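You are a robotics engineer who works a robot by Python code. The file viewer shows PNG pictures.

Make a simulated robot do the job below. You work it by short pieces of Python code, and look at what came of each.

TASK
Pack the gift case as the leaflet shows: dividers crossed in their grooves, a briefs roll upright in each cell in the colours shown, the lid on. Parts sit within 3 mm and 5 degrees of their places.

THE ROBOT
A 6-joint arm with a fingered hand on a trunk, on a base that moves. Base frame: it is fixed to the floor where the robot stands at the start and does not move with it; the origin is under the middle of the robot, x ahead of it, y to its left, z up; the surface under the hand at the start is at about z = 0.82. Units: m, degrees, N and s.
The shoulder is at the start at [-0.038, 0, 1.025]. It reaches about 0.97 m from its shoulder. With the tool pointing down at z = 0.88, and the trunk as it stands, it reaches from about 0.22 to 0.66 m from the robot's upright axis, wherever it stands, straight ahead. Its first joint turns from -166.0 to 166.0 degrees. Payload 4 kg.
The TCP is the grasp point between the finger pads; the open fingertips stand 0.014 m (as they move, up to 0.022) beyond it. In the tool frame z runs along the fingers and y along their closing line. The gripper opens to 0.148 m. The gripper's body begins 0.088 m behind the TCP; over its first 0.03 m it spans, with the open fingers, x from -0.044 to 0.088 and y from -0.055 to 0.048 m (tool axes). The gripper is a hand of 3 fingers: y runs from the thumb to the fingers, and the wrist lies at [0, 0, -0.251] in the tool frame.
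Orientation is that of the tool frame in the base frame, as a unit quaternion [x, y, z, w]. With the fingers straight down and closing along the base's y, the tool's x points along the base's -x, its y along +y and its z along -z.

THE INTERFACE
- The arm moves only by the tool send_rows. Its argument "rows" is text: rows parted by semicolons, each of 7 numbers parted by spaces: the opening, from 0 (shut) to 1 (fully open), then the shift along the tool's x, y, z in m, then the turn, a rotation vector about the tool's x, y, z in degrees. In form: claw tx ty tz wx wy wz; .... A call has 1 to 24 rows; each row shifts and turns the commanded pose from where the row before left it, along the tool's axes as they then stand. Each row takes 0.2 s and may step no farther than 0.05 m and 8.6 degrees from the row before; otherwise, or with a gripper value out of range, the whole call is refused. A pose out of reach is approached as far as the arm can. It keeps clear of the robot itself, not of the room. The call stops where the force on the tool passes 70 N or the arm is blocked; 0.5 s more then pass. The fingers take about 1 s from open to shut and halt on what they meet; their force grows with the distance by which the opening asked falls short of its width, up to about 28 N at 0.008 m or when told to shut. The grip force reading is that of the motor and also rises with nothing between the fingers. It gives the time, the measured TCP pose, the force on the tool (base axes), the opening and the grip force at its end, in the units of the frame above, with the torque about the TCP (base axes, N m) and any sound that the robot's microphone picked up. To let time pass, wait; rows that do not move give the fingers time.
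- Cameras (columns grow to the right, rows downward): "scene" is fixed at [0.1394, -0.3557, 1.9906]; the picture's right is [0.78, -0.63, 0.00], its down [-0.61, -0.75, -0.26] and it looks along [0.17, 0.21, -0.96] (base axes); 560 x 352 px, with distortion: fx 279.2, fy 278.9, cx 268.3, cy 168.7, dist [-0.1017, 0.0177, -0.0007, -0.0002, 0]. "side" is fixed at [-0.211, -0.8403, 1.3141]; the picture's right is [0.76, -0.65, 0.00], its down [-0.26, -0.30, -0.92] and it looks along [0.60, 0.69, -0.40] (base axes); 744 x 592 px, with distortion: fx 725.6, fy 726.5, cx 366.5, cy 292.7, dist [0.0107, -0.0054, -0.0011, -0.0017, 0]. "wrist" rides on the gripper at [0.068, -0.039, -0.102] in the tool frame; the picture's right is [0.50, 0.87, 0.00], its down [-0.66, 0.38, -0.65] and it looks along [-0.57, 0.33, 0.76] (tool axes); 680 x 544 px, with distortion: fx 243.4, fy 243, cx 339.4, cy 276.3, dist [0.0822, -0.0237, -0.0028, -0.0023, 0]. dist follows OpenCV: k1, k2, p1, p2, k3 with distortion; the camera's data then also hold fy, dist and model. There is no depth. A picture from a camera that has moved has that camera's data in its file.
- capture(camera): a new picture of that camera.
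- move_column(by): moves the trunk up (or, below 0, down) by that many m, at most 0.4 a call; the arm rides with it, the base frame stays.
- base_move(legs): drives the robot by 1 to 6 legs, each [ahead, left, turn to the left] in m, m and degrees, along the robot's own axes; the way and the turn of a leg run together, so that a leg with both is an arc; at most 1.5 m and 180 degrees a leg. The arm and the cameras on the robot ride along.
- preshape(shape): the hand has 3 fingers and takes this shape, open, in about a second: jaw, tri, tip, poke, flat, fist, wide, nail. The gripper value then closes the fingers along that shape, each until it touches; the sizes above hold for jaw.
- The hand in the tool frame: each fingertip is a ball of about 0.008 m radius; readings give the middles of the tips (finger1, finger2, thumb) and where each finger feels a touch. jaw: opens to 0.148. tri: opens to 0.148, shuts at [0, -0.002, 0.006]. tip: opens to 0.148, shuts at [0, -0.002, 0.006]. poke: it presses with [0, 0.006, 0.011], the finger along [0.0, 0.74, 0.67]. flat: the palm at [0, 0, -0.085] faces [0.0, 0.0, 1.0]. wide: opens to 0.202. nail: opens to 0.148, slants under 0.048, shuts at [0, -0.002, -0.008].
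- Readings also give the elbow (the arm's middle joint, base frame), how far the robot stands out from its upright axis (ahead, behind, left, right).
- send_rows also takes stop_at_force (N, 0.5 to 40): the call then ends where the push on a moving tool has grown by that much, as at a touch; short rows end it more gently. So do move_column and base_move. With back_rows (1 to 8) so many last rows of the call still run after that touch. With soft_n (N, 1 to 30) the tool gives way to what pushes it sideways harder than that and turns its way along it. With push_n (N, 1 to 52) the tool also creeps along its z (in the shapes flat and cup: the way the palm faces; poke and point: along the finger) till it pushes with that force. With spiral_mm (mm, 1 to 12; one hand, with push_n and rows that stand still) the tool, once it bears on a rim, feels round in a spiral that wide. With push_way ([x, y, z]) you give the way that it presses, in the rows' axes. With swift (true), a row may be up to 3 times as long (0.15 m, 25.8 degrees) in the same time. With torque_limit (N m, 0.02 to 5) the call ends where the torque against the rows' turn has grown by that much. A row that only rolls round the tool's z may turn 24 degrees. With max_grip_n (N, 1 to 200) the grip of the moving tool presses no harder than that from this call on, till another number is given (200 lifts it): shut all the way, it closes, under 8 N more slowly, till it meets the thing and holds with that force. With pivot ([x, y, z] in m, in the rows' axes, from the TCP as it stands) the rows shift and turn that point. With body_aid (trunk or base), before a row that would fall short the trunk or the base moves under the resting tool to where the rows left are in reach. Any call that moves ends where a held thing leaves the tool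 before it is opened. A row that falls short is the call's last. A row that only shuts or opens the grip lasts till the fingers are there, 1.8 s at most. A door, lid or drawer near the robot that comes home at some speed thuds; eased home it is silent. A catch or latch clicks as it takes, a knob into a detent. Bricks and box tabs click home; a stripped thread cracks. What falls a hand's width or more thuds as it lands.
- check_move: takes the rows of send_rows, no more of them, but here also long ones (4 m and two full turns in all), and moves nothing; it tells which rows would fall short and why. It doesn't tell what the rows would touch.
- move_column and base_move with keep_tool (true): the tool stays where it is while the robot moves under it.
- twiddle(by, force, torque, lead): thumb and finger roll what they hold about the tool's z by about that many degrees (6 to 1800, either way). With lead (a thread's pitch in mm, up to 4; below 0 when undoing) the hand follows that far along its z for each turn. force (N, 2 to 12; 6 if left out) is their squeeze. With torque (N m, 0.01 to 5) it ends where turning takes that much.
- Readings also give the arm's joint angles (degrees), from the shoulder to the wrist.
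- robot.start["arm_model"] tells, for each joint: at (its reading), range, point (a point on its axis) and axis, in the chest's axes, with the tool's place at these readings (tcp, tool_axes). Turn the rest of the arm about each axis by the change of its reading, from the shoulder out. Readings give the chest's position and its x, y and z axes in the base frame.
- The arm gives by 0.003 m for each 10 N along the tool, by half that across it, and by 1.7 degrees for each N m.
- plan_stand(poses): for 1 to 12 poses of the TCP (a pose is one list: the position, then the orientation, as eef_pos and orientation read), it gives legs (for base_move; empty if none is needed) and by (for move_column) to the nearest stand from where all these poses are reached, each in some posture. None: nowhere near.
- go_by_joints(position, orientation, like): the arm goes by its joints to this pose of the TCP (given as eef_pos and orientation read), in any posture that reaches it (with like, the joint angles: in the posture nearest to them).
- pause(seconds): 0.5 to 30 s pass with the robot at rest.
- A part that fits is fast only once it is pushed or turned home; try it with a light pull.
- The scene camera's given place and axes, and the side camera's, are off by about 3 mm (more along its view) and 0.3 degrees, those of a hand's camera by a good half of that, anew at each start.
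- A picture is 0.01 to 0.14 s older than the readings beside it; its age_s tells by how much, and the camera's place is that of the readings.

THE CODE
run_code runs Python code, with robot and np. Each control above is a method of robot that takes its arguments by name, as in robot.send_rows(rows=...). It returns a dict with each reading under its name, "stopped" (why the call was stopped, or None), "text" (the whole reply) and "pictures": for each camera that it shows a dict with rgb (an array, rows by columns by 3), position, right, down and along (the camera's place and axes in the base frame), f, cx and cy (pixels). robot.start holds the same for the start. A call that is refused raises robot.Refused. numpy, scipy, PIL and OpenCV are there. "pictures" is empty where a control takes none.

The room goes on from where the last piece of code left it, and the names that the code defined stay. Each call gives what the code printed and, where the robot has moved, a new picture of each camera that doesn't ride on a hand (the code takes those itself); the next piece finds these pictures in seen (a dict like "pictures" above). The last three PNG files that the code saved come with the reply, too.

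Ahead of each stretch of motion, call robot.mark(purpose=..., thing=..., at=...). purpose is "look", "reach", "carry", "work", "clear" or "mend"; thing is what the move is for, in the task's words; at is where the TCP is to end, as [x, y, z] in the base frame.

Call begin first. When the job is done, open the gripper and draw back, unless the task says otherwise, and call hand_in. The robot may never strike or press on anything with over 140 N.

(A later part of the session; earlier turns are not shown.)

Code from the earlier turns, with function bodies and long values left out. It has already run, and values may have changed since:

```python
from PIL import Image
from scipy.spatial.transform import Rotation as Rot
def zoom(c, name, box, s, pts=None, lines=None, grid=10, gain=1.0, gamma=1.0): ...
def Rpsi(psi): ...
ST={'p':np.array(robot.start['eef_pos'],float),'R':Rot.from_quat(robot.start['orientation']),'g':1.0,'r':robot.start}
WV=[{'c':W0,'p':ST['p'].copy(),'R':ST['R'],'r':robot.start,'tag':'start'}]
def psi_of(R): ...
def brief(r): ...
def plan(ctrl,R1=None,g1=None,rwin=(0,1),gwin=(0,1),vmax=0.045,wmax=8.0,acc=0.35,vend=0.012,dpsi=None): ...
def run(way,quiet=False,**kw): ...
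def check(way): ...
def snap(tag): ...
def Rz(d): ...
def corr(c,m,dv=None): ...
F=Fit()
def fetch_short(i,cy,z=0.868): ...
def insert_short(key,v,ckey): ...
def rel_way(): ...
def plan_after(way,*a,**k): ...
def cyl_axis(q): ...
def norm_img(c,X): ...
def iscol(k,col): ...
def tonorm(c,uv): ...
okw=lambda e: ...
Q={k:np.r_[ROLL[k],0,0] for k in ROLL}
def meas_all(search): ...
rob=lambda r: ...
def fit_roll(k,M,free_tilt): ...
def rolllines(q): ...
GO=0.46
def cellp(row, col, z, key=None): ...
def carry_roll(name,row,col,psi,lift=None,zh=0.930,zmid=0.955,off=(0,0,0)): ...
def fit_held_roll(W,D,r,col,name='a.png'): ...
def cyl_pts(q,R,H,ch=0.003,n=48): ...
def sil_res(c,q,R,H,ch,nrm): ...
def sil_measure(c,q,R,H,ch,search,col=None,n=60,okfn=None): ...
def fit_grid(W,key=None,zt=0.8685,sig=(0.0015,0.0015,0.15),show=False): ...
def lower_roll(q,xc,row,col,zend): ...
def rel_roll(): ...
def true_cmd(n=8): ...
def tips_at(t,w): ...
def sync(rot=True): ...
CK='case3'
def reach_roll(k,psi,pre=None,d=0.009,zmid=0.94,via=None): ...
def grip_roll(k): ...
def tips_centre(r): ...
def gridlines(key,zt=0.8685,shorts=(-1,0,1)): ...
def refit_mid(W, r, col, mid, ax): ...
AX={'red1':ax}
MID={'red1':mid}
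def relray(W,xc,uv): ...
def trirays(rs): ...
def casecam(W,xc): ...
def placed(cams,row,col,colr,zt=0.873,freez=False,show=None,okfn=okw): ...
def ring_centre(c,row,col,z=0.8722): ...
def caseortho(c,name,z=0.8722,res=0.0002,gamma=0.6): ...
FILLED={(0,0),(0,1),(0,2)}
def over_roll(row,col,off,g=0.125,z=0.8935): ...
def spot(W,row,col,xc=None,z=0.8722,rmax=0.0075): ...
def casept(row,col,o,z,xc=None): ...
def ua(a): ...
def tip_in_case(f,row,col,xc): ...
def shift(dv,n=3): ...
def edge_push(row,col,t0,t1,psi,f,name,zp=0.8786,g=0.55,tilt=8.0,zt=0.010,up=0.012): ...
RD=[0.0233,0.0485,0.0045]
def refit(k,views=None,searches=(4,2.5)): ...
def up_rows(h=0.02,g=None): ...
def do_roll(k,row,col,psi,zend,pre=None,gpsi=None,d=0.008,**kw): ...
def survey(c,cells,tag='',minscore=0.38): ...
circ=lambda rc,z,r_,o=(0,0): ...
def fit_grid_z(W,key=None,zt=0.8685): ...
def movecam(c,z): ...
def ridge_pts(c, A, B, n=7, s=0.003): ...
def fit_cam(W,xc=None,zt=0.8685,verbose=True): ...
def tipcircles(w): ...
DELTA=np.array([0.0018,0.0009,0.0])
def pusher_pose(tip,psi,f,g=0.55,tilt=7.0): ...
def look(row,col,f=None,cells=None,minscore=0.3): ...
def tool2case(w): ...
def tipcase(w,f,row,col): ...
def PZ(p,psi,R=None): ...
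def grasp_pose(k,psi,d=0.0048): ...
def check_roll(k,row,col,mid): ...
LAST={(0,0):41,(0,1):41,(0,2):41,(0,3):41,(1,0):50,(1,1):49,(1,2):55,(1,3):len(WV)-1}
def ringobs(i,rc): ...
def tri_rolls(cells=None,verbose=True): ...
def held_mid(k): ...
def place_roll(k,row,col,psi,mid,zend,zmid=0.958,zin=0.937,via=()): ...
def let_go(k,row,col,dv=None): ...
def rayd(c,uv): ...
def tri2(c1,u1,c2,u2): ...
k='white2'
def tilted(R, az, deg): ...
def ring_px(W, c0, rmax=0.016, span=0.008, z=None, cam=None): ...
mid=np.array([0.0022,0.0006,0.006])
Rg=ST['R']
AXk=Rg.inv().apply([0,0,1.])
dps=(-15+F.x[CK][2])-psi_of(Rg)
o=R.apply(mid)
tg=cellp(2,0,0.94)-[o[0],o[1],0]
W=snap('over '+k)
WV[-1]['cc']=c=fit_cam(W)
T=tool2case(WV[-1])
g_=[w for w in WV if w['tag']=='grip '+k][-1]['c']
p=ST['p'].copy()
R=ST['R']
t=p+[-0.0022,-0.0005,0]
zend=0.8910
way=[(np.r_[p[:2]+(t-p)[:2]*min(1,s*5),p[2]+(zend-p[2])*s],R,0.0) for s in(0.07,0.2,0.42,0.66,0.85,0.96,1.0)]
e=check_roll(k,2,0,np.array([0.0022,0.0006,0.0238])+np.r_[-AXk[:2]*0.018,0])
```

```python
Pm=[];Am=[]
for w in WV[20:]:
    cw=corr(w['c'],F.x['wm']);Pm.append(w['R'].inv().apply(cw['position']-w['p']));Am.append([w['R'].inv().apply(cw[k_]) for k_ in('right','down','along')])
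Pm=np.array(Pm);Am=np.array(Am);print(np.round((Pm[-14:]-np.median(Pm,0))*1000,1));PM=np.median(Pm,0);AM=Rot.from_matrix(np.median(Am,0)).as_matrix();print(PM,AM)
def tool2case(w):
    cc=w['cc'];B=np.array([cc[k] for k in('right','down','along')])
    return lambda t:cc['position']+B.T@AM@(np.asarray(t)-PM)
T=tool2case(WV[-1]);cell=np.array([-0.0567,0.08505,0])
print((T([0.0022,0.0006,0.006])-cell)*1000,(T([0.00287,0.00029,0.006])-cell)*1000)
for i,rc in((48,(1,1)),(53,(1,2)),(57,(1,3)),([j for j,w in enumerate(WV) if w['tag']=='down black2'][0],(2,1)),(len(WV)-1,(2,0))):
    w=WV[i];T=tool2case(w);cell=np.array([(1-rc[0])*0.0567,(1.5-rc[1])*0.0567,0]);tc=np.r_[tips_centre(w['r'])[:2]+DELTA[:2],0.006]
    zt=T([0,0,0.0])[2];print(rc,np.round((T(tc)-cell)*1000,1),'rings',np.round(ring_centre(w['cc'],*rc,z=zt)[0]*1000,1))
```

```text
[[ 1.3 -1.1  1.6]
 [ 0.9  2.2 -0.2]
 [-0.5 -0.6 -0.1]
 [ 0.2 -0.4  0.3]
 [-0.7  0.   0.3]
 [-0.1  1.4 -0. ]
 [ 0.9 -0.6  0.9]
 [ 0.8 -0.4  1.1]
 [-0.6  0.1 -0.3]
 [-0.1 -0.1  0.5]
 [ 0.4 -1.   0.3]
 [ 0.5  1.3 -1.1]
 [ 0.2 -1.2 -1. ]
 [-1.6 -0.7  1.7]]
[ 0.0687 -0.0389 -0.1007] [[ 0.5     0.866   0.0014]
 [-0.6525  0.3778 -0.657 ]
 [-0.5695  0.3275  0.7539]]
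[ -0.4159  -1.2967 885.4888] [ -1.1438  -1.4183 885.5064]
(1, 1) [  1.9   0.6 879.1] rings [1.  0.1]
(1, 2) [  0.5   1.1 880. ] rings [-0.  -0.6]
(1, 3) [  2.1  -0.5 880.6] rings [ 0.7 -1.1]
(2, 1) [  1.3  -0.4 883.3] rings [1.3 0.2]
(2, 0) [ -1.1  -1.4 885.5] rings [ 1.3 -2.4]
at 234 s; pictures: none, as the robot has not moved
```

```python
let_go(k,2,0,(0.0002,0.0016,-0.0007));brief(ST['r'])
```

```text
cam fit [ 1.32 -0.21  0.72 -0.15  0.18 -0.04] segs 13 res 0.16
free (0, 3) [-0.3  1.3] |1.3| score 0.40 slope [ 1.34 -1.06]
free (1, 0) [ 1.4 -0.8] |1.6| score 0.56 slope [0.94 0.16]
free (1, 1) [-0.6  1.5] |1.6| score 0.41 slope [ 0.92 -0.23]
free (2, 0) [-3.6 -1.8] |4.0| score 0.53 slope [0.49 0.16]
t 236.3 pos [0.2795, 0.0991, 0.9066] psi -14.69 tilt [-1.54  1.47] F [0.0, 0.9, -0.4] T [0.03, -0.01, -0.02] w 0.0671 ff 0.1 stop None
   cmd [0.2774 0.0999 0.9063] tips [[0.0373, 0.0216, 0.0058], [-0.0364, 0.0217, 0.0064], [-0.0004, -0.0422, 0.0064]] q [-66.5, 1.5, 0.0, 110.9, -11.4, 62.2, -4.3]
    joints allow a turn about the tool's z of [170.0, -160.0]
at 236 s; pictures: scene, side, a.png
```

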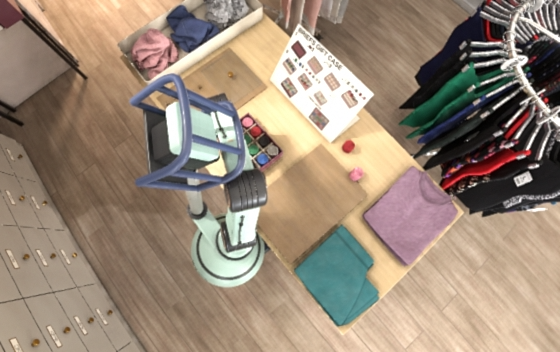

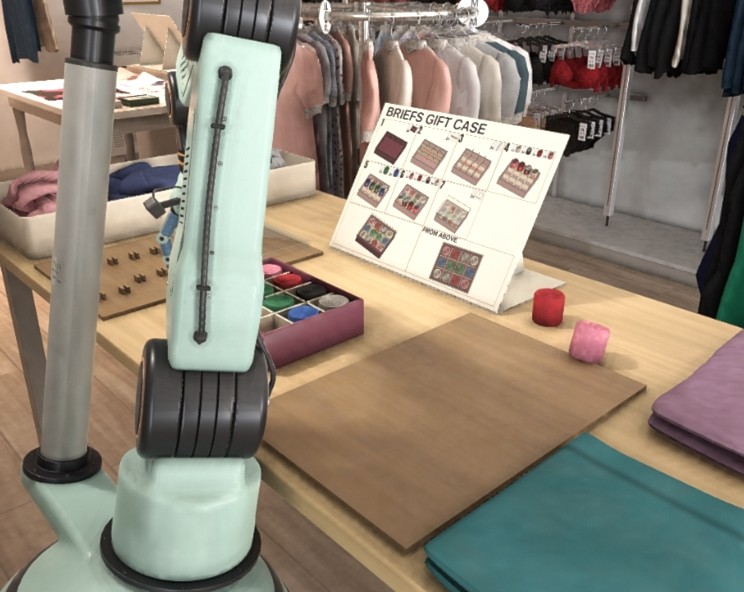

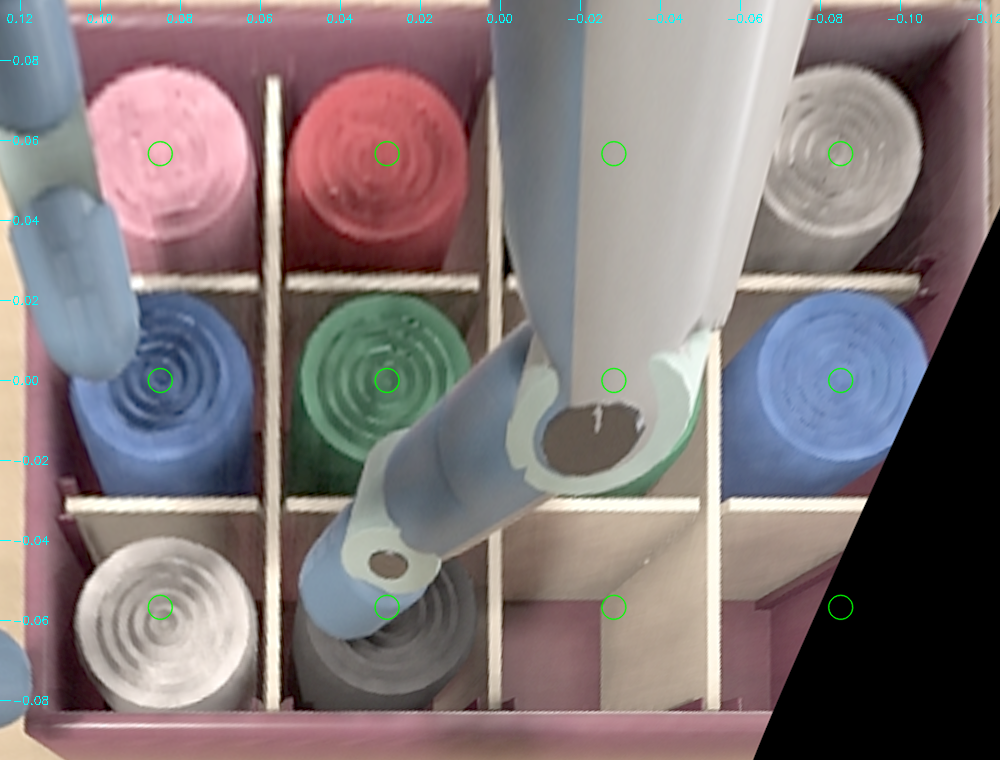

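```python
looks=[i for i,w in enumerate(WV) if w['tag']=='look' and i>=44]
info=[(0,(1,0),(-3.3,2.8),'at divider'),(0,(1,0),(3.1,1.8),'back'),(0,(1,0),(0.9,0.4),''),(0,(1,2),(0.6,-0.6),''),(2,(0,3),(2.0,1.6),'no touch'),(2,(0,3),(1.6,0.3),''),(2,(1,2),(-0.8,-1.2),'on divider'),(1,(1,3),(-1.0,-2.7),'first touch'),(1,(1,3),(1.7,-1.4),''),(1,(2,1),(1.0,-2.7),'stuck'),(1,(2,1),(0.6,-1.1),'')]
for i,(f,rc,o,nt) in zip(looks,info):
    t=tipcase(WV[i],f,*rc)*1000;w=WV[i];T=tool2case(w)
    print(i,'f',f,np.round(t,1),'D %.1f'%np.hypot(*(t[:2]-o)),nt,'F',w['r']['contact_force'])
w=WV[-1];T=tool2case(w);act=T([0,0,0]);cmd=Rz(-F.x[CK][2])@(ST['p']-[F.x[CK][0],F.x[CK][1],0]);print('actual - commanded',(act-cmd)*1000)
```

```text
44 f 0 [ 22.7  12.5 878.8] D 27.7 at divider F [0.2, 0.3, 1.1]
45 f 0 [-17.2  13.7 879.2] D 23.5 back F [-0.6, 0.8, 1.4]
50 f 0 [ 24.8  13.  880.1] D 27.0  F [0.5, 0.2, 0.2]
55 f 0 [ 26.3 -10.1 879.4] D 27.4  F [0.5, -0.9, 0.2]
59 f 2 [ 14.5  23.7 879.5] D 25.4 no touch F [-0.6, 0.5, -0.2]
60 f 2 [ 13.2  22.8 879.2] D 25.3  F [-0.8, 0.2, 0.6]
61 f 2 [ 10.6  23.8 880.1] D 27.5 on divider F [-0.1, 0.4, 1.9]
62 f 1 [-23.3 -14.4 878.8] D 25.2 first touch F [-0.2, 0.2, 0.5]
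63 f 1 [-20.1 -13.  879. ] D 24.7  F [-0.9, -0.4, 0.5]
67 f 1 [  9.  -29.6 877.7] D 28.0 stuck F [0.0, -1.9, -0.4]
68 f 1 [  7.6 -26.  879.7] D 25.8  F [0.2, -0.8, 0.9]
actual - commanded [ 3.0731 -1.2622  0.9969]
at 236 s; pictures: none, as the robot has not moved
```

```python
def tocase(p): return Rz(-F.x[CK][2])@(np.array(p)-[F.x[CK][0],F.x[CK][1],0])
for w,cm in zip(WV[-3:],([0.2794,0.0988,0.94],[0.2772,0.0983,0.891],ST['p'])):
    act=tool2case(w)([0,0,0]);print(w['tag'],'act-cmd',np.round((act-tocase(cm))*1000,1),'act-read',np.round((act-tocase(w['p']))*1000,1))
for i in range(48,len(WV)-3):
    w=WV[i]
    if 'cc' in w: print(i,w['tag'],'psi %.0f'%psi_of(w['R']),'act-read',np.round((tool2case(w)([0,0,0])-tocase(w['p']))*1000,1))
```

```text
over white2 act-cmd [ 2.4 -0.4  0.7] act-read [ 1.3 -1.2  1.1]
down white2 act-cmd [ 1.8 -0.9  0.4] act-read [ 2.3 -1.2 -0.7]
free white2 act-cmd [ 3.1 -1.3  1. ] act-read [ 0.9 -0.5  0.7]
48 down green2 psi -105 act-read [ 0.8  0.7 -0.2]
49 free green2 psi -104 act-read [0.3 0.1 1. ]
50 look psi -115 act-read [ 0.5 -1.   0.1]
53 down green1 psi -104 act-read [-0.2  0.8  2.6]
54 free green1 psi -104 act-read [ 0.9 -0.7 -0.5]
55 look psi -165 act-read [ 0.5 -1.  -0.2]
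57 down blue2 psi -179 act-read [-0.   0.7  0.8]
58 free blue2 psi -179 act-read [ 0.2  1.  -0.2]
59 look psi 172 act-read [ 0.5  2.  -0.4]
60 look psi 172 act-read [ 1.   1.8 -1.2]
61 look psi 170 act-read [1.2 0.5 0.5]
62 look psi 173 act-read [-0.6  1.1  0.6]
63 look psi 173 act-read [-0.1  0.2  0.5]
65 down black2 psi -150 act-read [0.8 0.7 0.1]
66 free black2 psi -150 act-read [1.  2.1 0.1]
67 look psi -123 act-read [1.2 0.1 0.1]
68 look psi -123 act-read [ 0.9 -0.3 -0.4]
at 236 s; pictures: none, as the robot has not moved
```

```python
BIAS=np.array([0.0023,-0.0008,0.0006])
def edge_push2(row,col,ts,psi,f,name,zp=0.8793,g=0.55,tilt=9.0,zt=0.010,up=0.003):
    PP=[pusher_pose(casept(row,col,t,zp)-BIAS,psi,f,g,tilt) for t in ts];RA=PP[0][1];PP=[q[0] for q in PP]
    pB=PP[0];pA=pB+[0,0,zt];p=ST['p'].copy();zz=max(pA[2]+0.004,p[2]+up)
    way=plan([[p[0],p[1],zz-0.002],[p[0],p[1],zz],[pA[0],pA[1],zz],pA],RA,g,rwin=(0.15,0.9),gwin=(0.1,0.8),vmax=0.03,wmax=7,acc=0.4)
    way+=[(pA*0.45+pB*0.55,RA,g),(pA*0.12+pB*0.88,RA,g),(pB,RA,g)]+[(q,RA,g) for q in PP[1:]]
    assert check(way);robot.mark(purpose='mend',thing=name+' roll, to its cell\'s middle',at=list(PP[-1]));return run(way)
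ts=np.array([(-16.2,-26.8),(-16.2,-25.0),(-16.0,-23.4),(-15.3,-22.6),(-14.7,-21.9),(-14.4,-21.6)])*1e-3
r=edge_push2(2,0,ts,-10,2,'white')
c=look(2,0,2);LAST[2,0]=len(WV)-1
```

```text
12 rows: every row is in reach
t 239.0 pos [0.2705, 0.1237, 0.8924] psi -10.24 tilt [1.58 8.69] F [-1.3, 0.0, 1.7] T [-0.1, 0.02, -0.02] w 0.0813 ff 0.1 stop None
   cmd [0.2706 0.1243 0.8921] tips [[0.0417, 0.0234, 0.0053], [-0.0424, 0.0239, 0.0056], [0.0003, -0.0492, 0.0061]] q [-68.4, 0.4, 0.0, 115.8, -13.2, 50.7, -5.4]
    touch [None, None, [-0.0043, -0.0517, 0.0139]]
    joints allow a turn about the tool's z of [170.0, -160.0]
cam fit [ 2.68 -0.19 -0.82  0.01 -0.06 -0.13] segs 9 res 0.09
tip [-14.2469 -23.4179 878.0301]
 (0, 0) [ 0.8 -1.3] |1.5| score 0.31 slope [1.73 0.15]
 (1, 0) [ 0.7 -1.7] |1.8| score 0.55 slope [1.23 0.14]
 (1, 2) [-3.1 -0.6] |3.2| score 0.46 slope [ 1.2  -0.86]
 (2, 0) [-2.6 -0.9] |2.8| score 0.53 slope [0.7  0.15]
 (2, 1) [-1.5  0.3] |1.5| score 0.39 slope [ 0.71 -0.34]
at 239 s; pictures: scene, side, a.png
```

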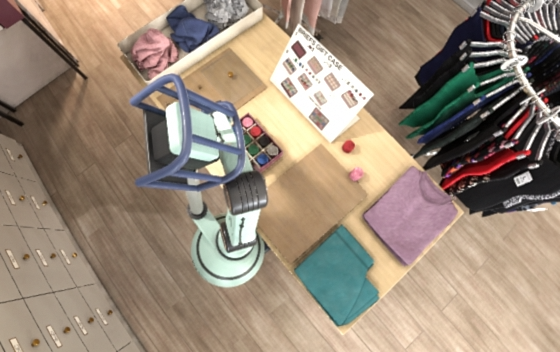

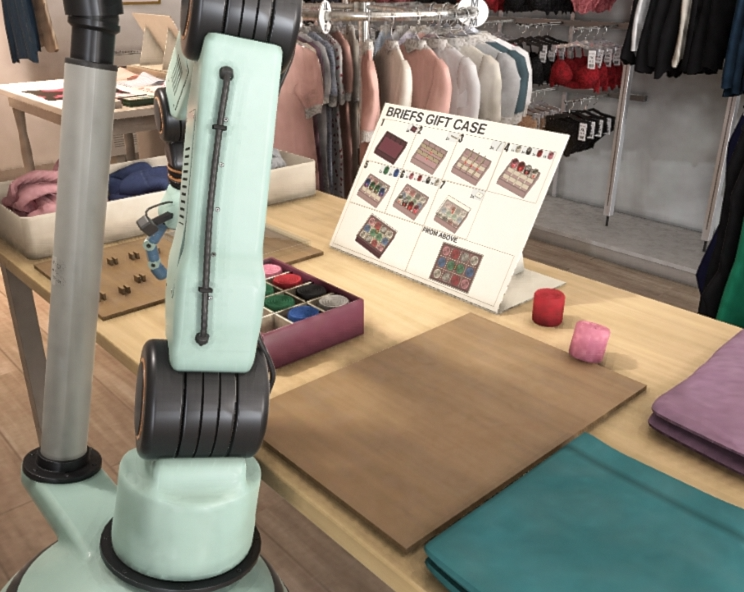

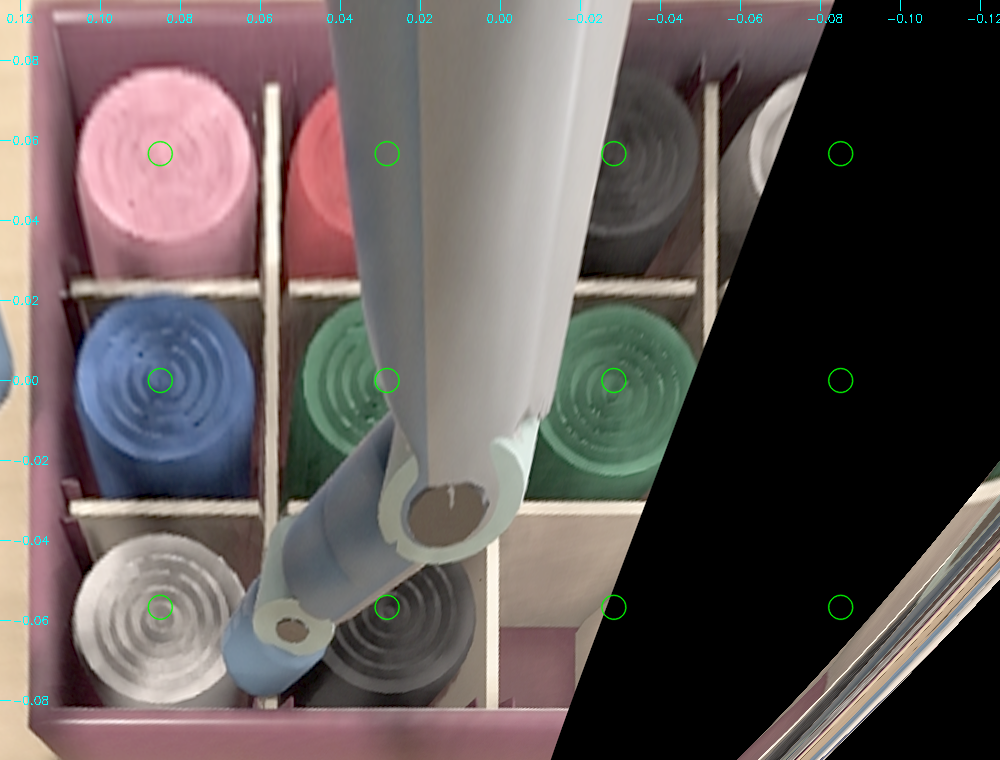

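```python
p=ST['p'].copy();R=ST['R'];g=ST['g']
r=run([(p+np.array(d)*1e-3,R,g) for d in((0,0,0.6),(0.5,0.4,0.7),(1.0,0.9,0.7))]);c=look(2,0,2);LAST[2,0]=len(WV)-1
```

```text
t 239.9 pos [0.2712, 0.1241, 0.8927] psi -10.13 tilt [1.58 8.81] F [0.2, -0.7, 0.3] T [-0.01, 0.01, 0.0] w 0.0812 ff 0.1 stop None
   cmd [0.2716 0.1252 0.8928] tips [[0.0417, 0.0234, 0.0053], [-0.0424, 0.0239, 0.0056], [0.0003, -0.0492, 0.0061]] q [-68.3, 0.6, 0.0, 115.6, -13.2, 50.7, -5.5]
    joints allow a turn about the tool's z of [170.0, -160.0]
cam fit [ 1.57 -0.63  0.93 -0.06  0.01 -0.11] segs 8 res 0.10
tip [-14.0191 -21.704  879.135 ]
 (0, 0) [ 4.5 -0.3] |4.5| score 0.34 slope [1.74 0.14]
 (1, 0) [ 0.4 -0.9] |1.0| score 0.39 slope [1.21 0.13]
 (2, 0) [-2.   1.2] |2.3| score 0.58 slope [0.69 0.15]
 (2, 1) [-0.5 -1.2] |1.3| score 0.53 slope [ 0.7  -0.37]
at 240 s; pictures: scene, side, a.png
```

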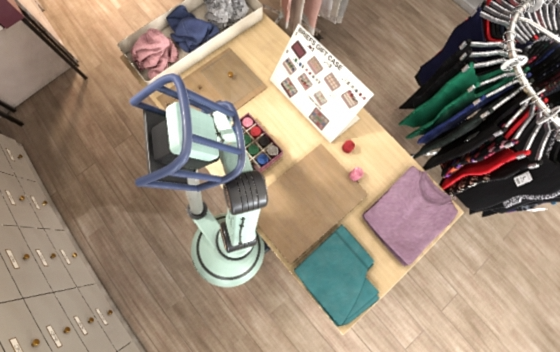

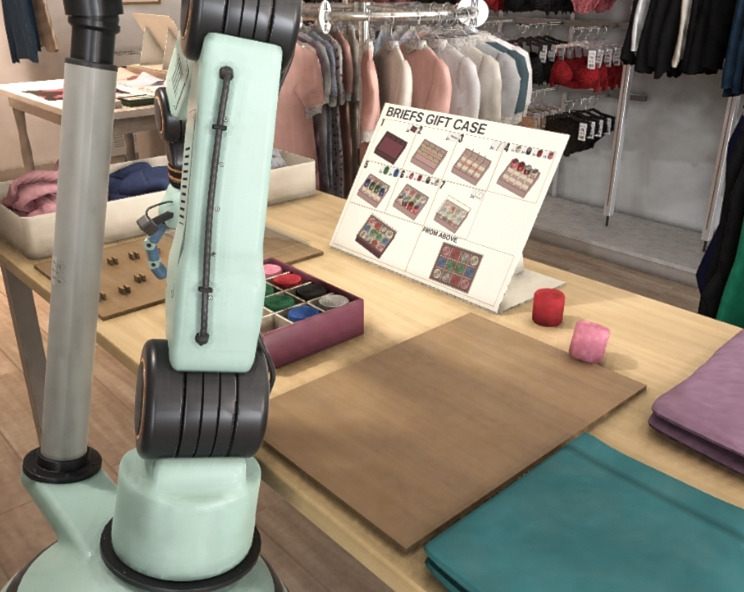

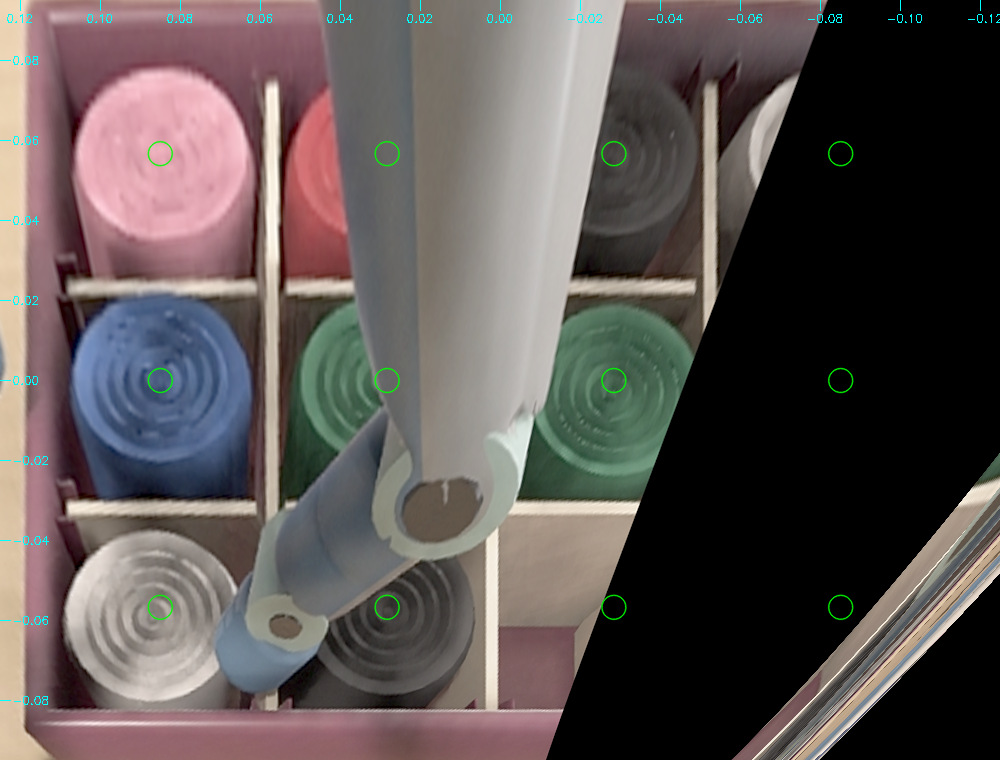

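```python
k='red2'
gp,R,a=grasp_pose(k,0);pre=up_rows(0.022);p=pre[-1][0]
way=plan_after(pre,[[p[0]+0.012,p[1]-0.016,0.94],[0.50,-0.255,0.945],[gp[0],gp[1],0.94],gp+a*0.04,gp],R,GO,rwin=(0.02,0.6),gwin=(0.05,0.6),vmax=0.046,acc=0.3)
assert len(way)<=24 and check(way);robot.mark(purpose='reach',thing='red roll',at=list(gp));r=run(way)
W=snap('at '+k);q=fit_held_roll(W,robot.capture(camera='side')['pictures']['side'],ST['r'],'red',name=None)
zoom(corr(W,F.x['wm']),'a.png',(200,120,480,380),3.5,grid=20,gamma=0.9,lines=rolllines(q));print(ring_px(W,np.r_[Q[k][:2],0.866]))
```

```text
20 rows: every row is in reach
t 244.2 pos [0.6712, -0.2567, 0.8674] psi -0.11 tilt [ 0.23 -0.11] F [-0.3, -0.5, 0.1] T [0.01, 0.03, 0.0] w 0.069 ff 0.0 stop None
   cmd [ 0.6715 -0.2568  0.8667] tips [[0.0369, 0.0218, 0.0058], [-0.0377, 0.0203, 0.0055], [-0.0004, -0.0427, 0.0055]] q [-0.1, 24.4, 0.0, 71.8, 0.0, 70.6, -89.9]
    joints allow a turn about the tool's z of [260.0, -80.0]
held roll [ 0.6692 -0.2539  0.8652 -0.2207 -0.0053] in tool [0.002  0.0028 0.0022] [(70, 0.39), (42, 0.44)]
(array([ 0.6694, -0.2543,  0.866 ]), np.float32(0.27056777), array([342.6056, 261.7347]))
at 244 s; pictures: scene, side, a.png
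```

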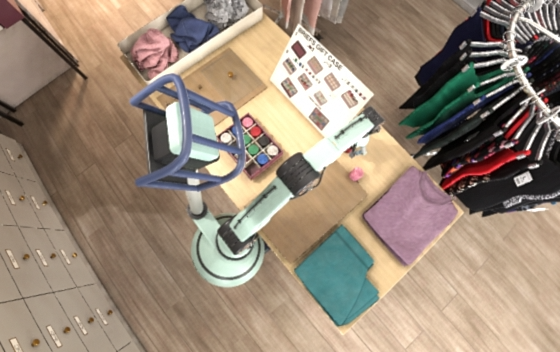

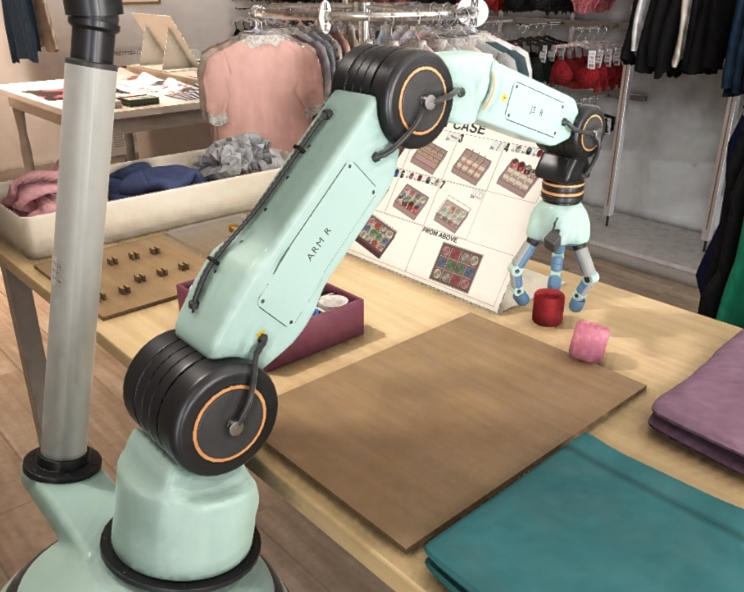

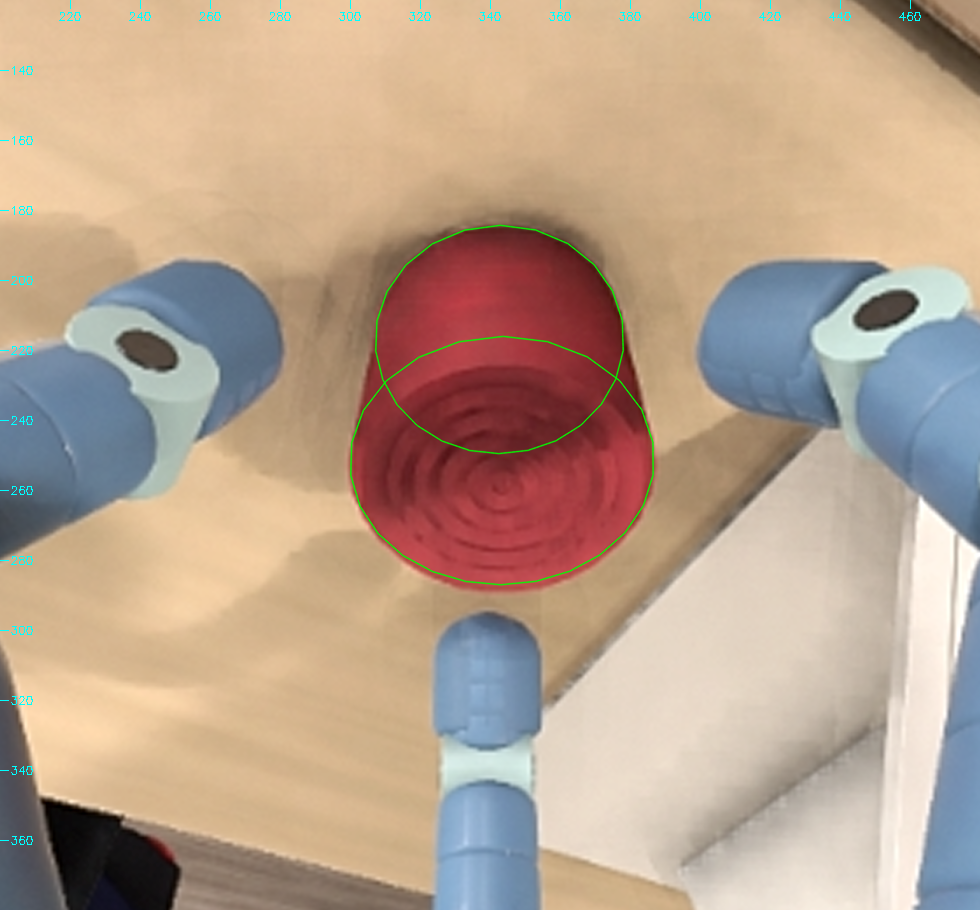

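```python
def place_roll(k,row,col,psi,mid,zend,zmid=0.958,zin=0.937,via=(),rwin=(0.1,0.85),R=None):
    R=Rpsi(psi+F.x[CK][2]) if R is None else R;o=R.apply([mid[0],mid[1],0]);o[2]=0;tg=cellp(row,col,zin)-o-BIAS*[1,1,0];p=ST['p'].copy();a=-ST['R'].apply([0,0,1])
    way=plan([p+a*0.03,[p[0]+a[0]*0.04,p[1]+a[1]*0.04,zmid]]+[[v[0],v[1],zmid] for v in via]+[[tg[0],tg[1],zmid+0.008],tg],R,0.0,rwin=rwin,vmax=0.046,acc=0.3,vend=0.03)
    way+=[(np.r_[tg[:2],zin+(zend-zin)*s],R,0.0) for s in(0.2,0.45,0.68,0.86,0.96,1.0)]
    assert len(way)<=24 and check(way),len(way)
    robot.mark(purpose='carry',thing=k[:-1]+' roll',at=[tg[0],tg[1],zend])
    r=run(way);return r,check_roll(k,row,col,mid)
mid=held_mid(k)
r,e=place_roll(k,2,2,-30,mid,0.8886,via=[(0.53,-0.25)],rwin=(0.35,0.85));print(e*1000)
```

```text
t 245.8 pos [0.6712, -0.2567, 0.8676] psi -0.11 tilt [ 0.23 -0.11] F [0.1, -0.4, -0.1] T [0.0, -0.01, -0.02] w 0.0427 ff 7.6 stop None
   cmd [ 0.6715 -0.2568  0.8667] tips [[0.0257, 0.0149, 0.0062], [-0.0251, 0.0142, 0.0063], [-0.0008, -0.0281, 0.0054]] q [-0.1, 24.4, 0.0, 71.8, 0.0, 70.5, -89.9]
    mean force [0.04, -0.01, 0.05]
    touch [[0.0207, 0.0129, 0.0062], [-0.02, 0.0102, 0.0062], [-0.0012, -0.023, 0.0055]]
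    joints allow a turn about the tool's z of [260.0, -80.0]
held roll [ 0.6702 -0.2544  0.8655  0.4531  0.2713] in tool [0.001  0.0023 0.0021] [(59, 0.44), (38, 0.39)]
mid in tool [0.0013 0.0022 0.0263] lean in tool [-0.6818  0.1579]
tips centre+delta [2.2899 1.6708]
21 rows: every row is in reach
t 250.3 pos [0.278, -0.0161, 0.8882] psi -29.18 tilt [0. 0.] F [-0.1, 0.3, 0.4] T [0.01, 0.01, -0.02] w 0.0416 ff 8.0 stop None
   cmd [ 0.277  -0.0151  0.8886] tips [[0.0254, 0.0151, 0.0056], [-0.0251, 0.0142, 0.0063], [-0.0008, -0.0281, 0.0054]] q [-58.3, -12.7, 0.0, 128.4, -13.2, 58.0, 3.8]
    touch [[0.0206, 0.0117, 0.0057], [-0.0201, 0.011, 0.006], [-0.001, -0.0226, 0.0064]]
    joints allow a turn about the tool's z of [160.0, -170.0]
cam fit [1.25 1.1  1.54 0.   0.11 0.  ] segs 14 res 0.24
roll - cell: by mid [ -0.9416  -0.0367 863.1063] by tips [ -1.4331  -0.0833 883.41  ] by rings [-1.2 -1.6] score 0.47 top z 0.8886
down (1, 3) [ 0.6 -1.6] |1.7| score 0.46 slope [ 1.16 -0.48]
[-1.1916 -0.5733]
at 250 s; pictures: scene, side, g.png, a.png
```

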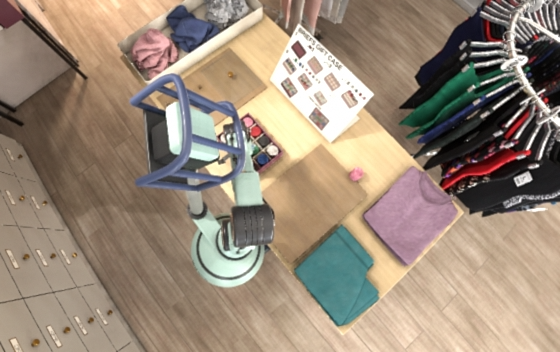

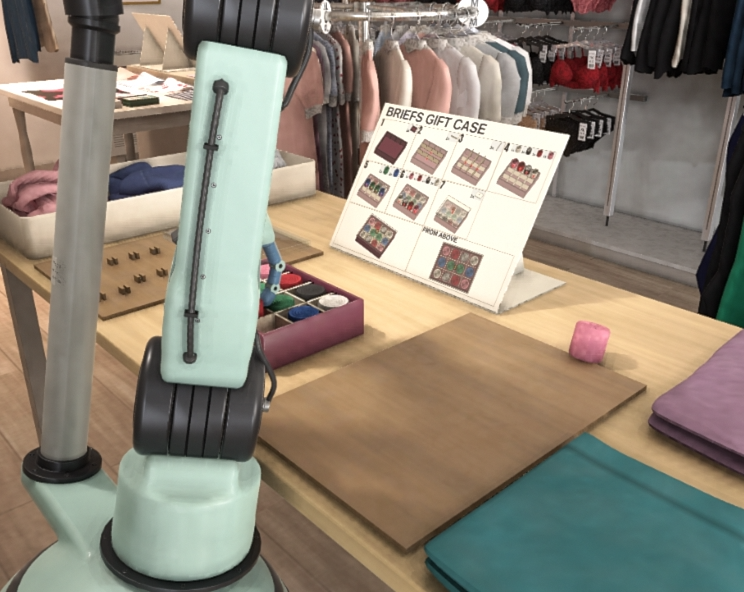

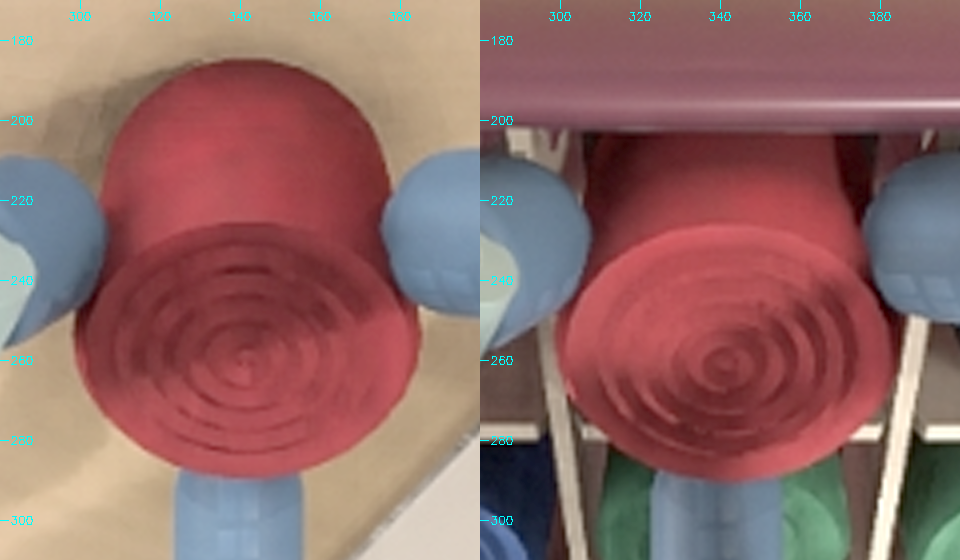

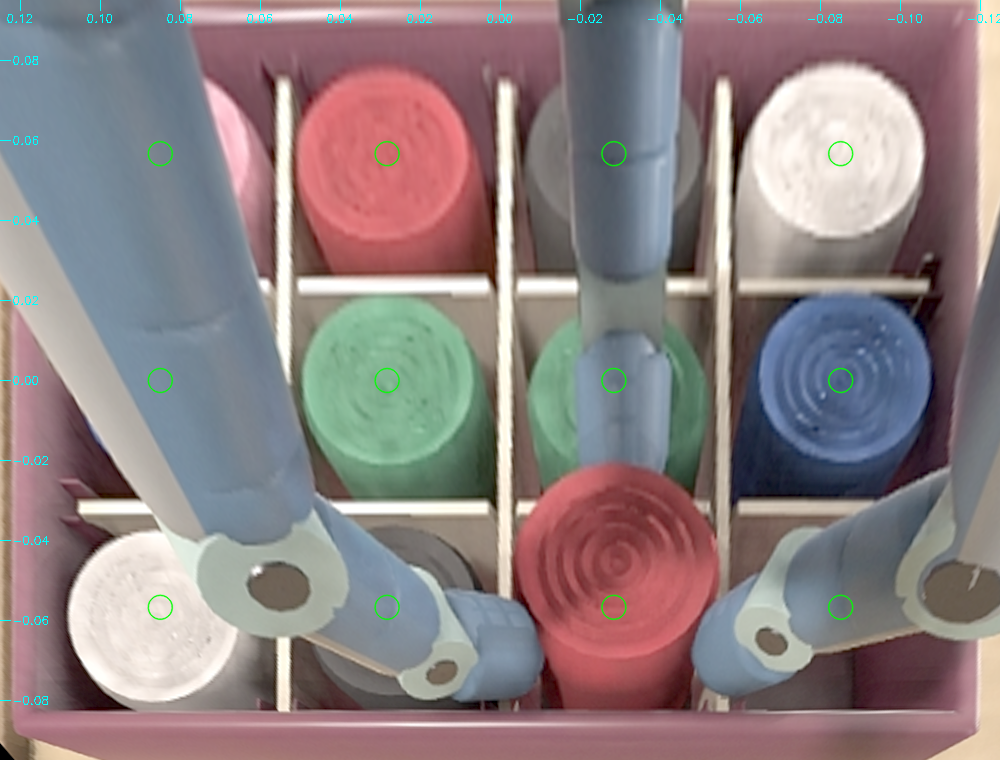

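```python
let_go(k,2,2,(0.0015,0.0008,0));brief(ST['r'])
```

```text
cam fit [0.78 1.28 1.08 0.03 0.19 0.04] segs 15 res 0.17
free (0, 0) [-4.7  1.8] |5.0| score 0.43 slope [1.39 0.86]
free (0, 1) [0.6 0.8] |1.0| score 0.39 slope [1.43 0.43]
free (1, 2) [-1.8 -2.9] |3.4| score 0.33 slope [ 0.99 -0.02]
free (1, 3) [ 1.1 -1.7] |2.0| score 0.42 slope [ 1.01 -0.43]
free (2, 2) [ 2.  -0.8] |2.2| score 0.51 slope [ 0.6 -0. ]
t 252.3 pos [0.2783, -0.0142, 0.9061] psi -29.18 tilt [0.14 0.08] F [0.2, 0.0, -0.5] T [0.01, 0.0, 0.01] w 0.0675 ff 0.1 stop None
   cmd [ 0.2785 -0.0143  0.9046] tips [[0.0367, 0.021, 0.0069], [-0.0361, 0.0219, 0.0057], [0.0005, -0.0421, 0.0067]] q [-59.1, -13.6, 0.0, 126.4, -12.9, 60.9, 3.8]
    joints allow a turn about the tool's z of [160.0, -170.0]
at 252 s; pictures: scene, side, a.png
```

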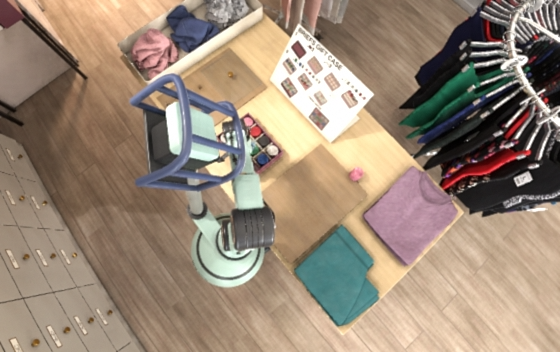

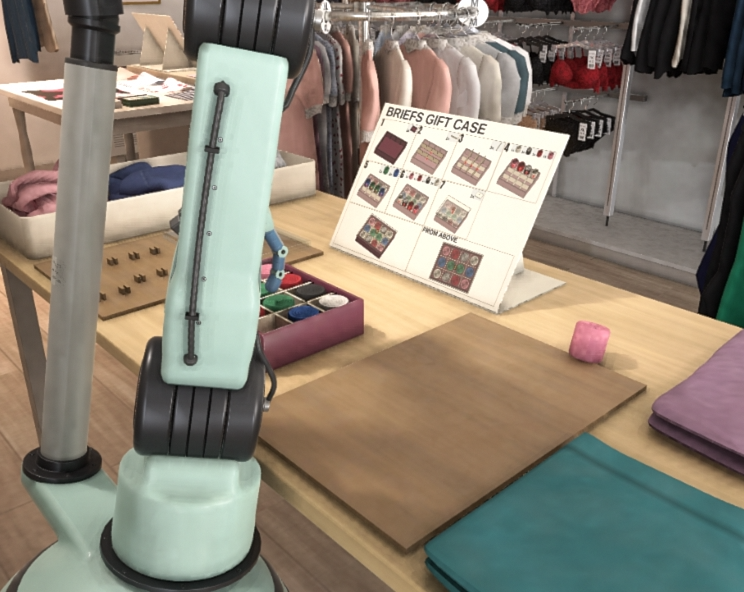

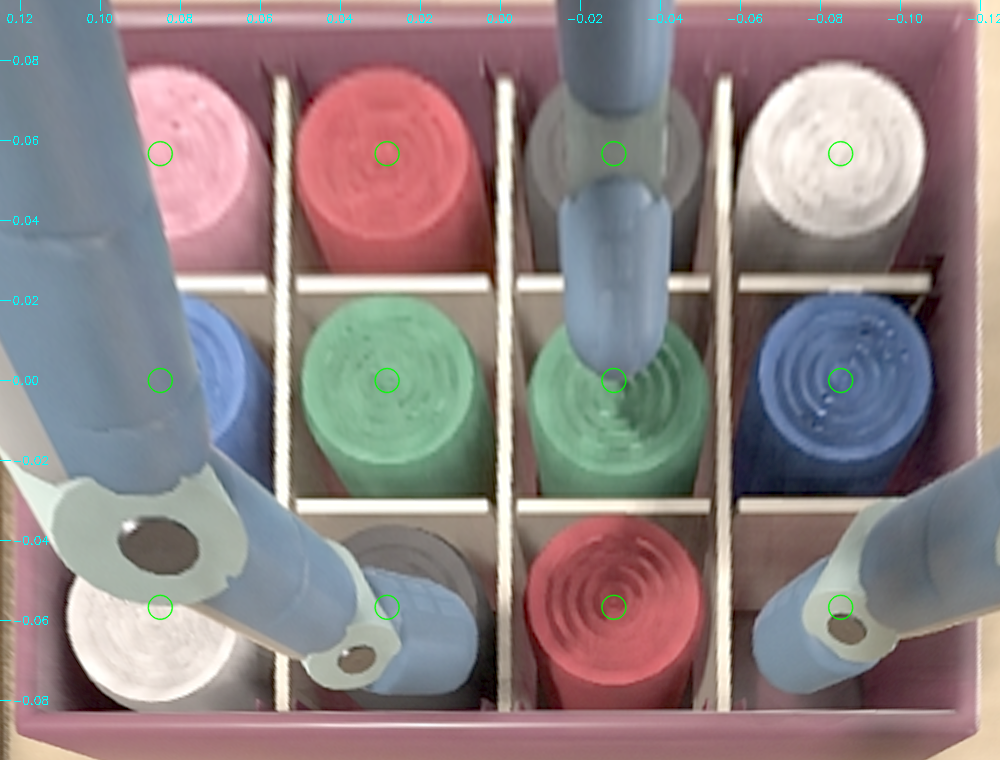

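```python
k='pink2'
reach_roll(k,-35,pre=up_rows(0.015),d=0.0062)
W=snap('at '+k);q=fit_held_roll(W,robot.capture(camera='side')['pictures']['side'],ST['r'],'pink',name=None)
R=Rot.from_quat(ST['r']['orientation']);print('lean in tool',np.degrees(R.inv().apply(cyl_axis(q))[:2]))
zoom(corr(W,F.x['wm']),'a.png',(200,120,480,380),3.5,grid=20,gamma=0.9,lines=rolllines(q))
zoom(corr(robot.capture(camera='side')['pictures']['side'],F.x['dm']),'b.png',(530,260,670,400),6,grid=20,lines=rolllines(q))
```

```text
18 rows: every row is in reach
t 256.2 pos [0.616, -0.3699, 0.8676] psi -35.79 tilt [-14.84   0.13] F [-0.7, 0.3, -0.7] T [-0.03, 0.0, 0.02] w 0.0677 ff 0.1 stop None
   cmd [ 0.6165 -0.3691  0.8688] tips [[0.0367, 0.021, 0.0069], [-0.0361, 0.0219, 0.0057], [0.0005, -0.0421, 0.0067]] q [11.5, 28.7, 0.0, 65.7, -0.3, 87.5, -66.8]
    joints allow a turn about the tool's z of [230.0, -100.0]
held roll [ 0.6164 -0.3669  0.8695 16.3668  0.6067] in tool [ 0.0018  0.0024 -0.002 ] [(70, 0.31), (49, 0.25)]
lean in tool [-0.7022  1.3622]
at 256 s; pictures: scene, side, a.png, b.png
```

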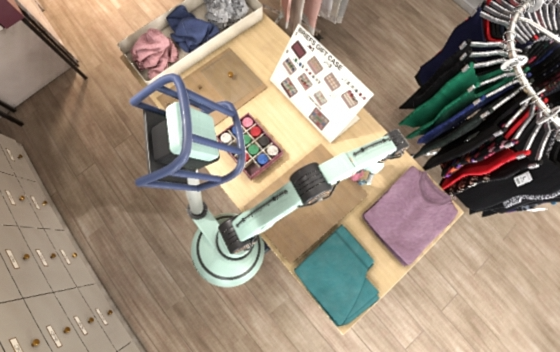

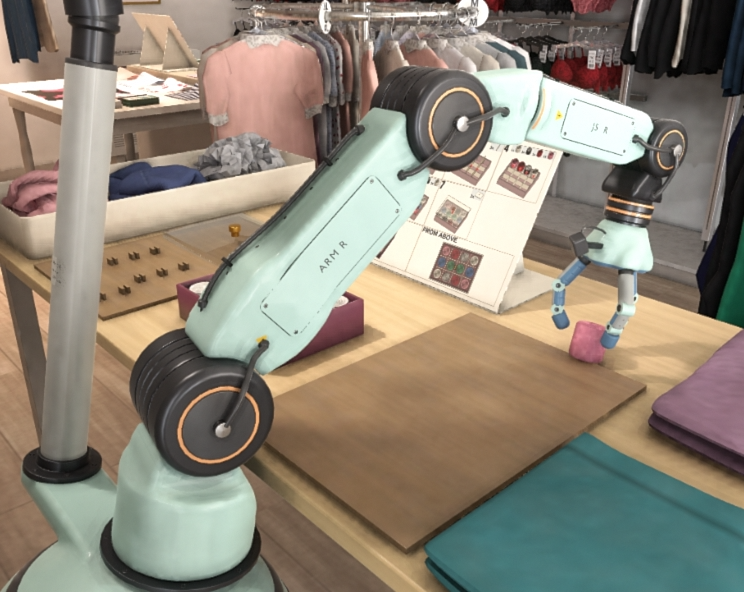

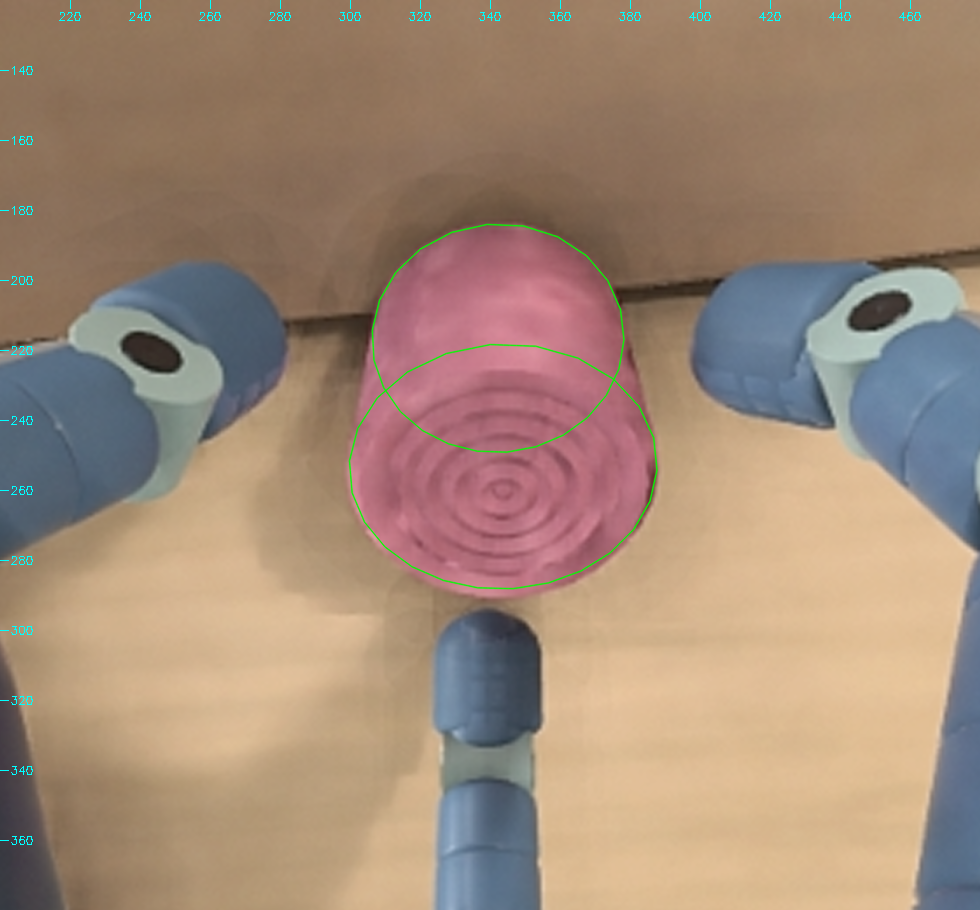

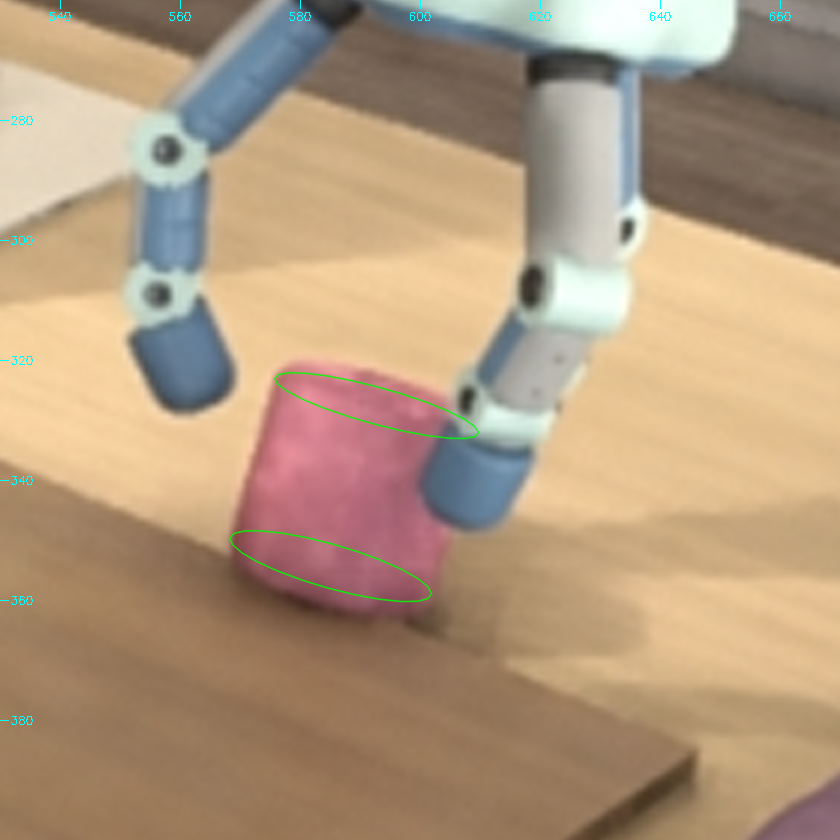

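```python
p=ST['p']+ST['R'].apply([0.0002,0.0010,-0.0018])
r=run([(p,ST['R'],0.42),(p,ST['R'],0.0)],max_grip_n=8)
assert 0.038<r['width']<0.049 and r['finger_force']>4
W=snap('grip '+k);q=fit_held_roll(W,robot.capture(camera='side')['pictures']['side'],r,'pink',name='b.png')
R=Rot.from_quat(r['orientation']);MID[k]=R.inv().apply(q[:3]-cyl_axis(q)*RD[1]*0.5-r['eef_pos']);AX[k]=R.inv().apply(cyl_axis(q))
tc=tips_centre(r)[:2]+DELTA[:2];print('mid',MID[k],'lean',np.degrees(AX[k][:2]),'tips',tc)
assert np.hypot(*AX[k][:2])<0.045 and MID[k][2]<0.029
mid=np.r_[tc-AX[k][:2]*0.018*0.5,MID[k][2]]
r,e=place_roll(k,2,3,-45,mid,0.8905);print(e*1000)
```

```text
t 258.0 pos [0.6171, -0.3678, 0.8702] psi -35.89 tilt [-14.73   0.11] F [0.0, 1.1, -0.9] T [-0.01, 0.03, 0.0] w 0.0433 ff 8.0 stop None
   cmd [ 0.6173 -0.3682  0.8704] tips [[0.0264, 0.0143, 0.0056], [-0.0253, 0.014, 0.0052], [0.0006, -0.0291, 0.0055]] q [11.5, 28.7, 0.0, 65.4, -0.3, 87.7, -66.7]
    touch [[0.021, 0.012, 0.0063], [-0.0202, 0.0106, 0.0047], [0.0009, -0.0232, 0.0054]]
    joints allow a turn about the tool's z of [230.0, -100.0]
held roll [ 0.6169 -0.3674  0.8694 16.5496  0.8326] in tool [0.0002 0.0003 0.0008] [(60, 0.4), (50, 0.26)]
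mid [ 0.0005 -0.0004  0.025 ] lean [-0.8293  1.6937] tips [0.0024 0.0012]
21 rows: every row is in reach
t 262.5 pos [0.2781, -0.0715, 0.8912] psi -44.31 tilt [-0.11  0.04] F [-0.3, 1.5, 0.7] T [-0.06, 0.02, 0.0] w 0.0435 ff 8.0 stop None
   cmd [ 0.2783 -0.0717  0.8905] tips [[0.0251, 0.015, 0.0052], [-0.0241, 0.0138, 0.0042], [0.0, -0.0292, 0.0061]] q [-51.0, -20.2, 0.0, 134.0, -11.8, 58.6, 10.6]
    touch [[0.0207, 0.0119, 0.0052], [-0.0203, 0.0103, 0.0055], [-0.0005, -0.0254, 0.0075]]
    joints allow a turn about the tool's z of [160.0, -180.0]
cam fit [ 1.25  1.11  0.63  0.02  0.09 -0.07] segs 12 res 0.13
roll - cell: by mid [ -1.8419   1.1638 866.48  ] by tips [ -2.1352   0.935  885.4906] by rings [-2.7  1.2] score 0.30 top z 0.8919
down (0, 3) [ 1.2 -0. ] |1.2| score 0.40 slope [ 1.58 -0.17]
down (2, 1) [-1.4 -1.3] |1.9| score 0.35 slope [0.62 0.77]
[-2.0374  1.0113]
at 262 s; pictures: scene, side, b.png, g.png, a.png
```

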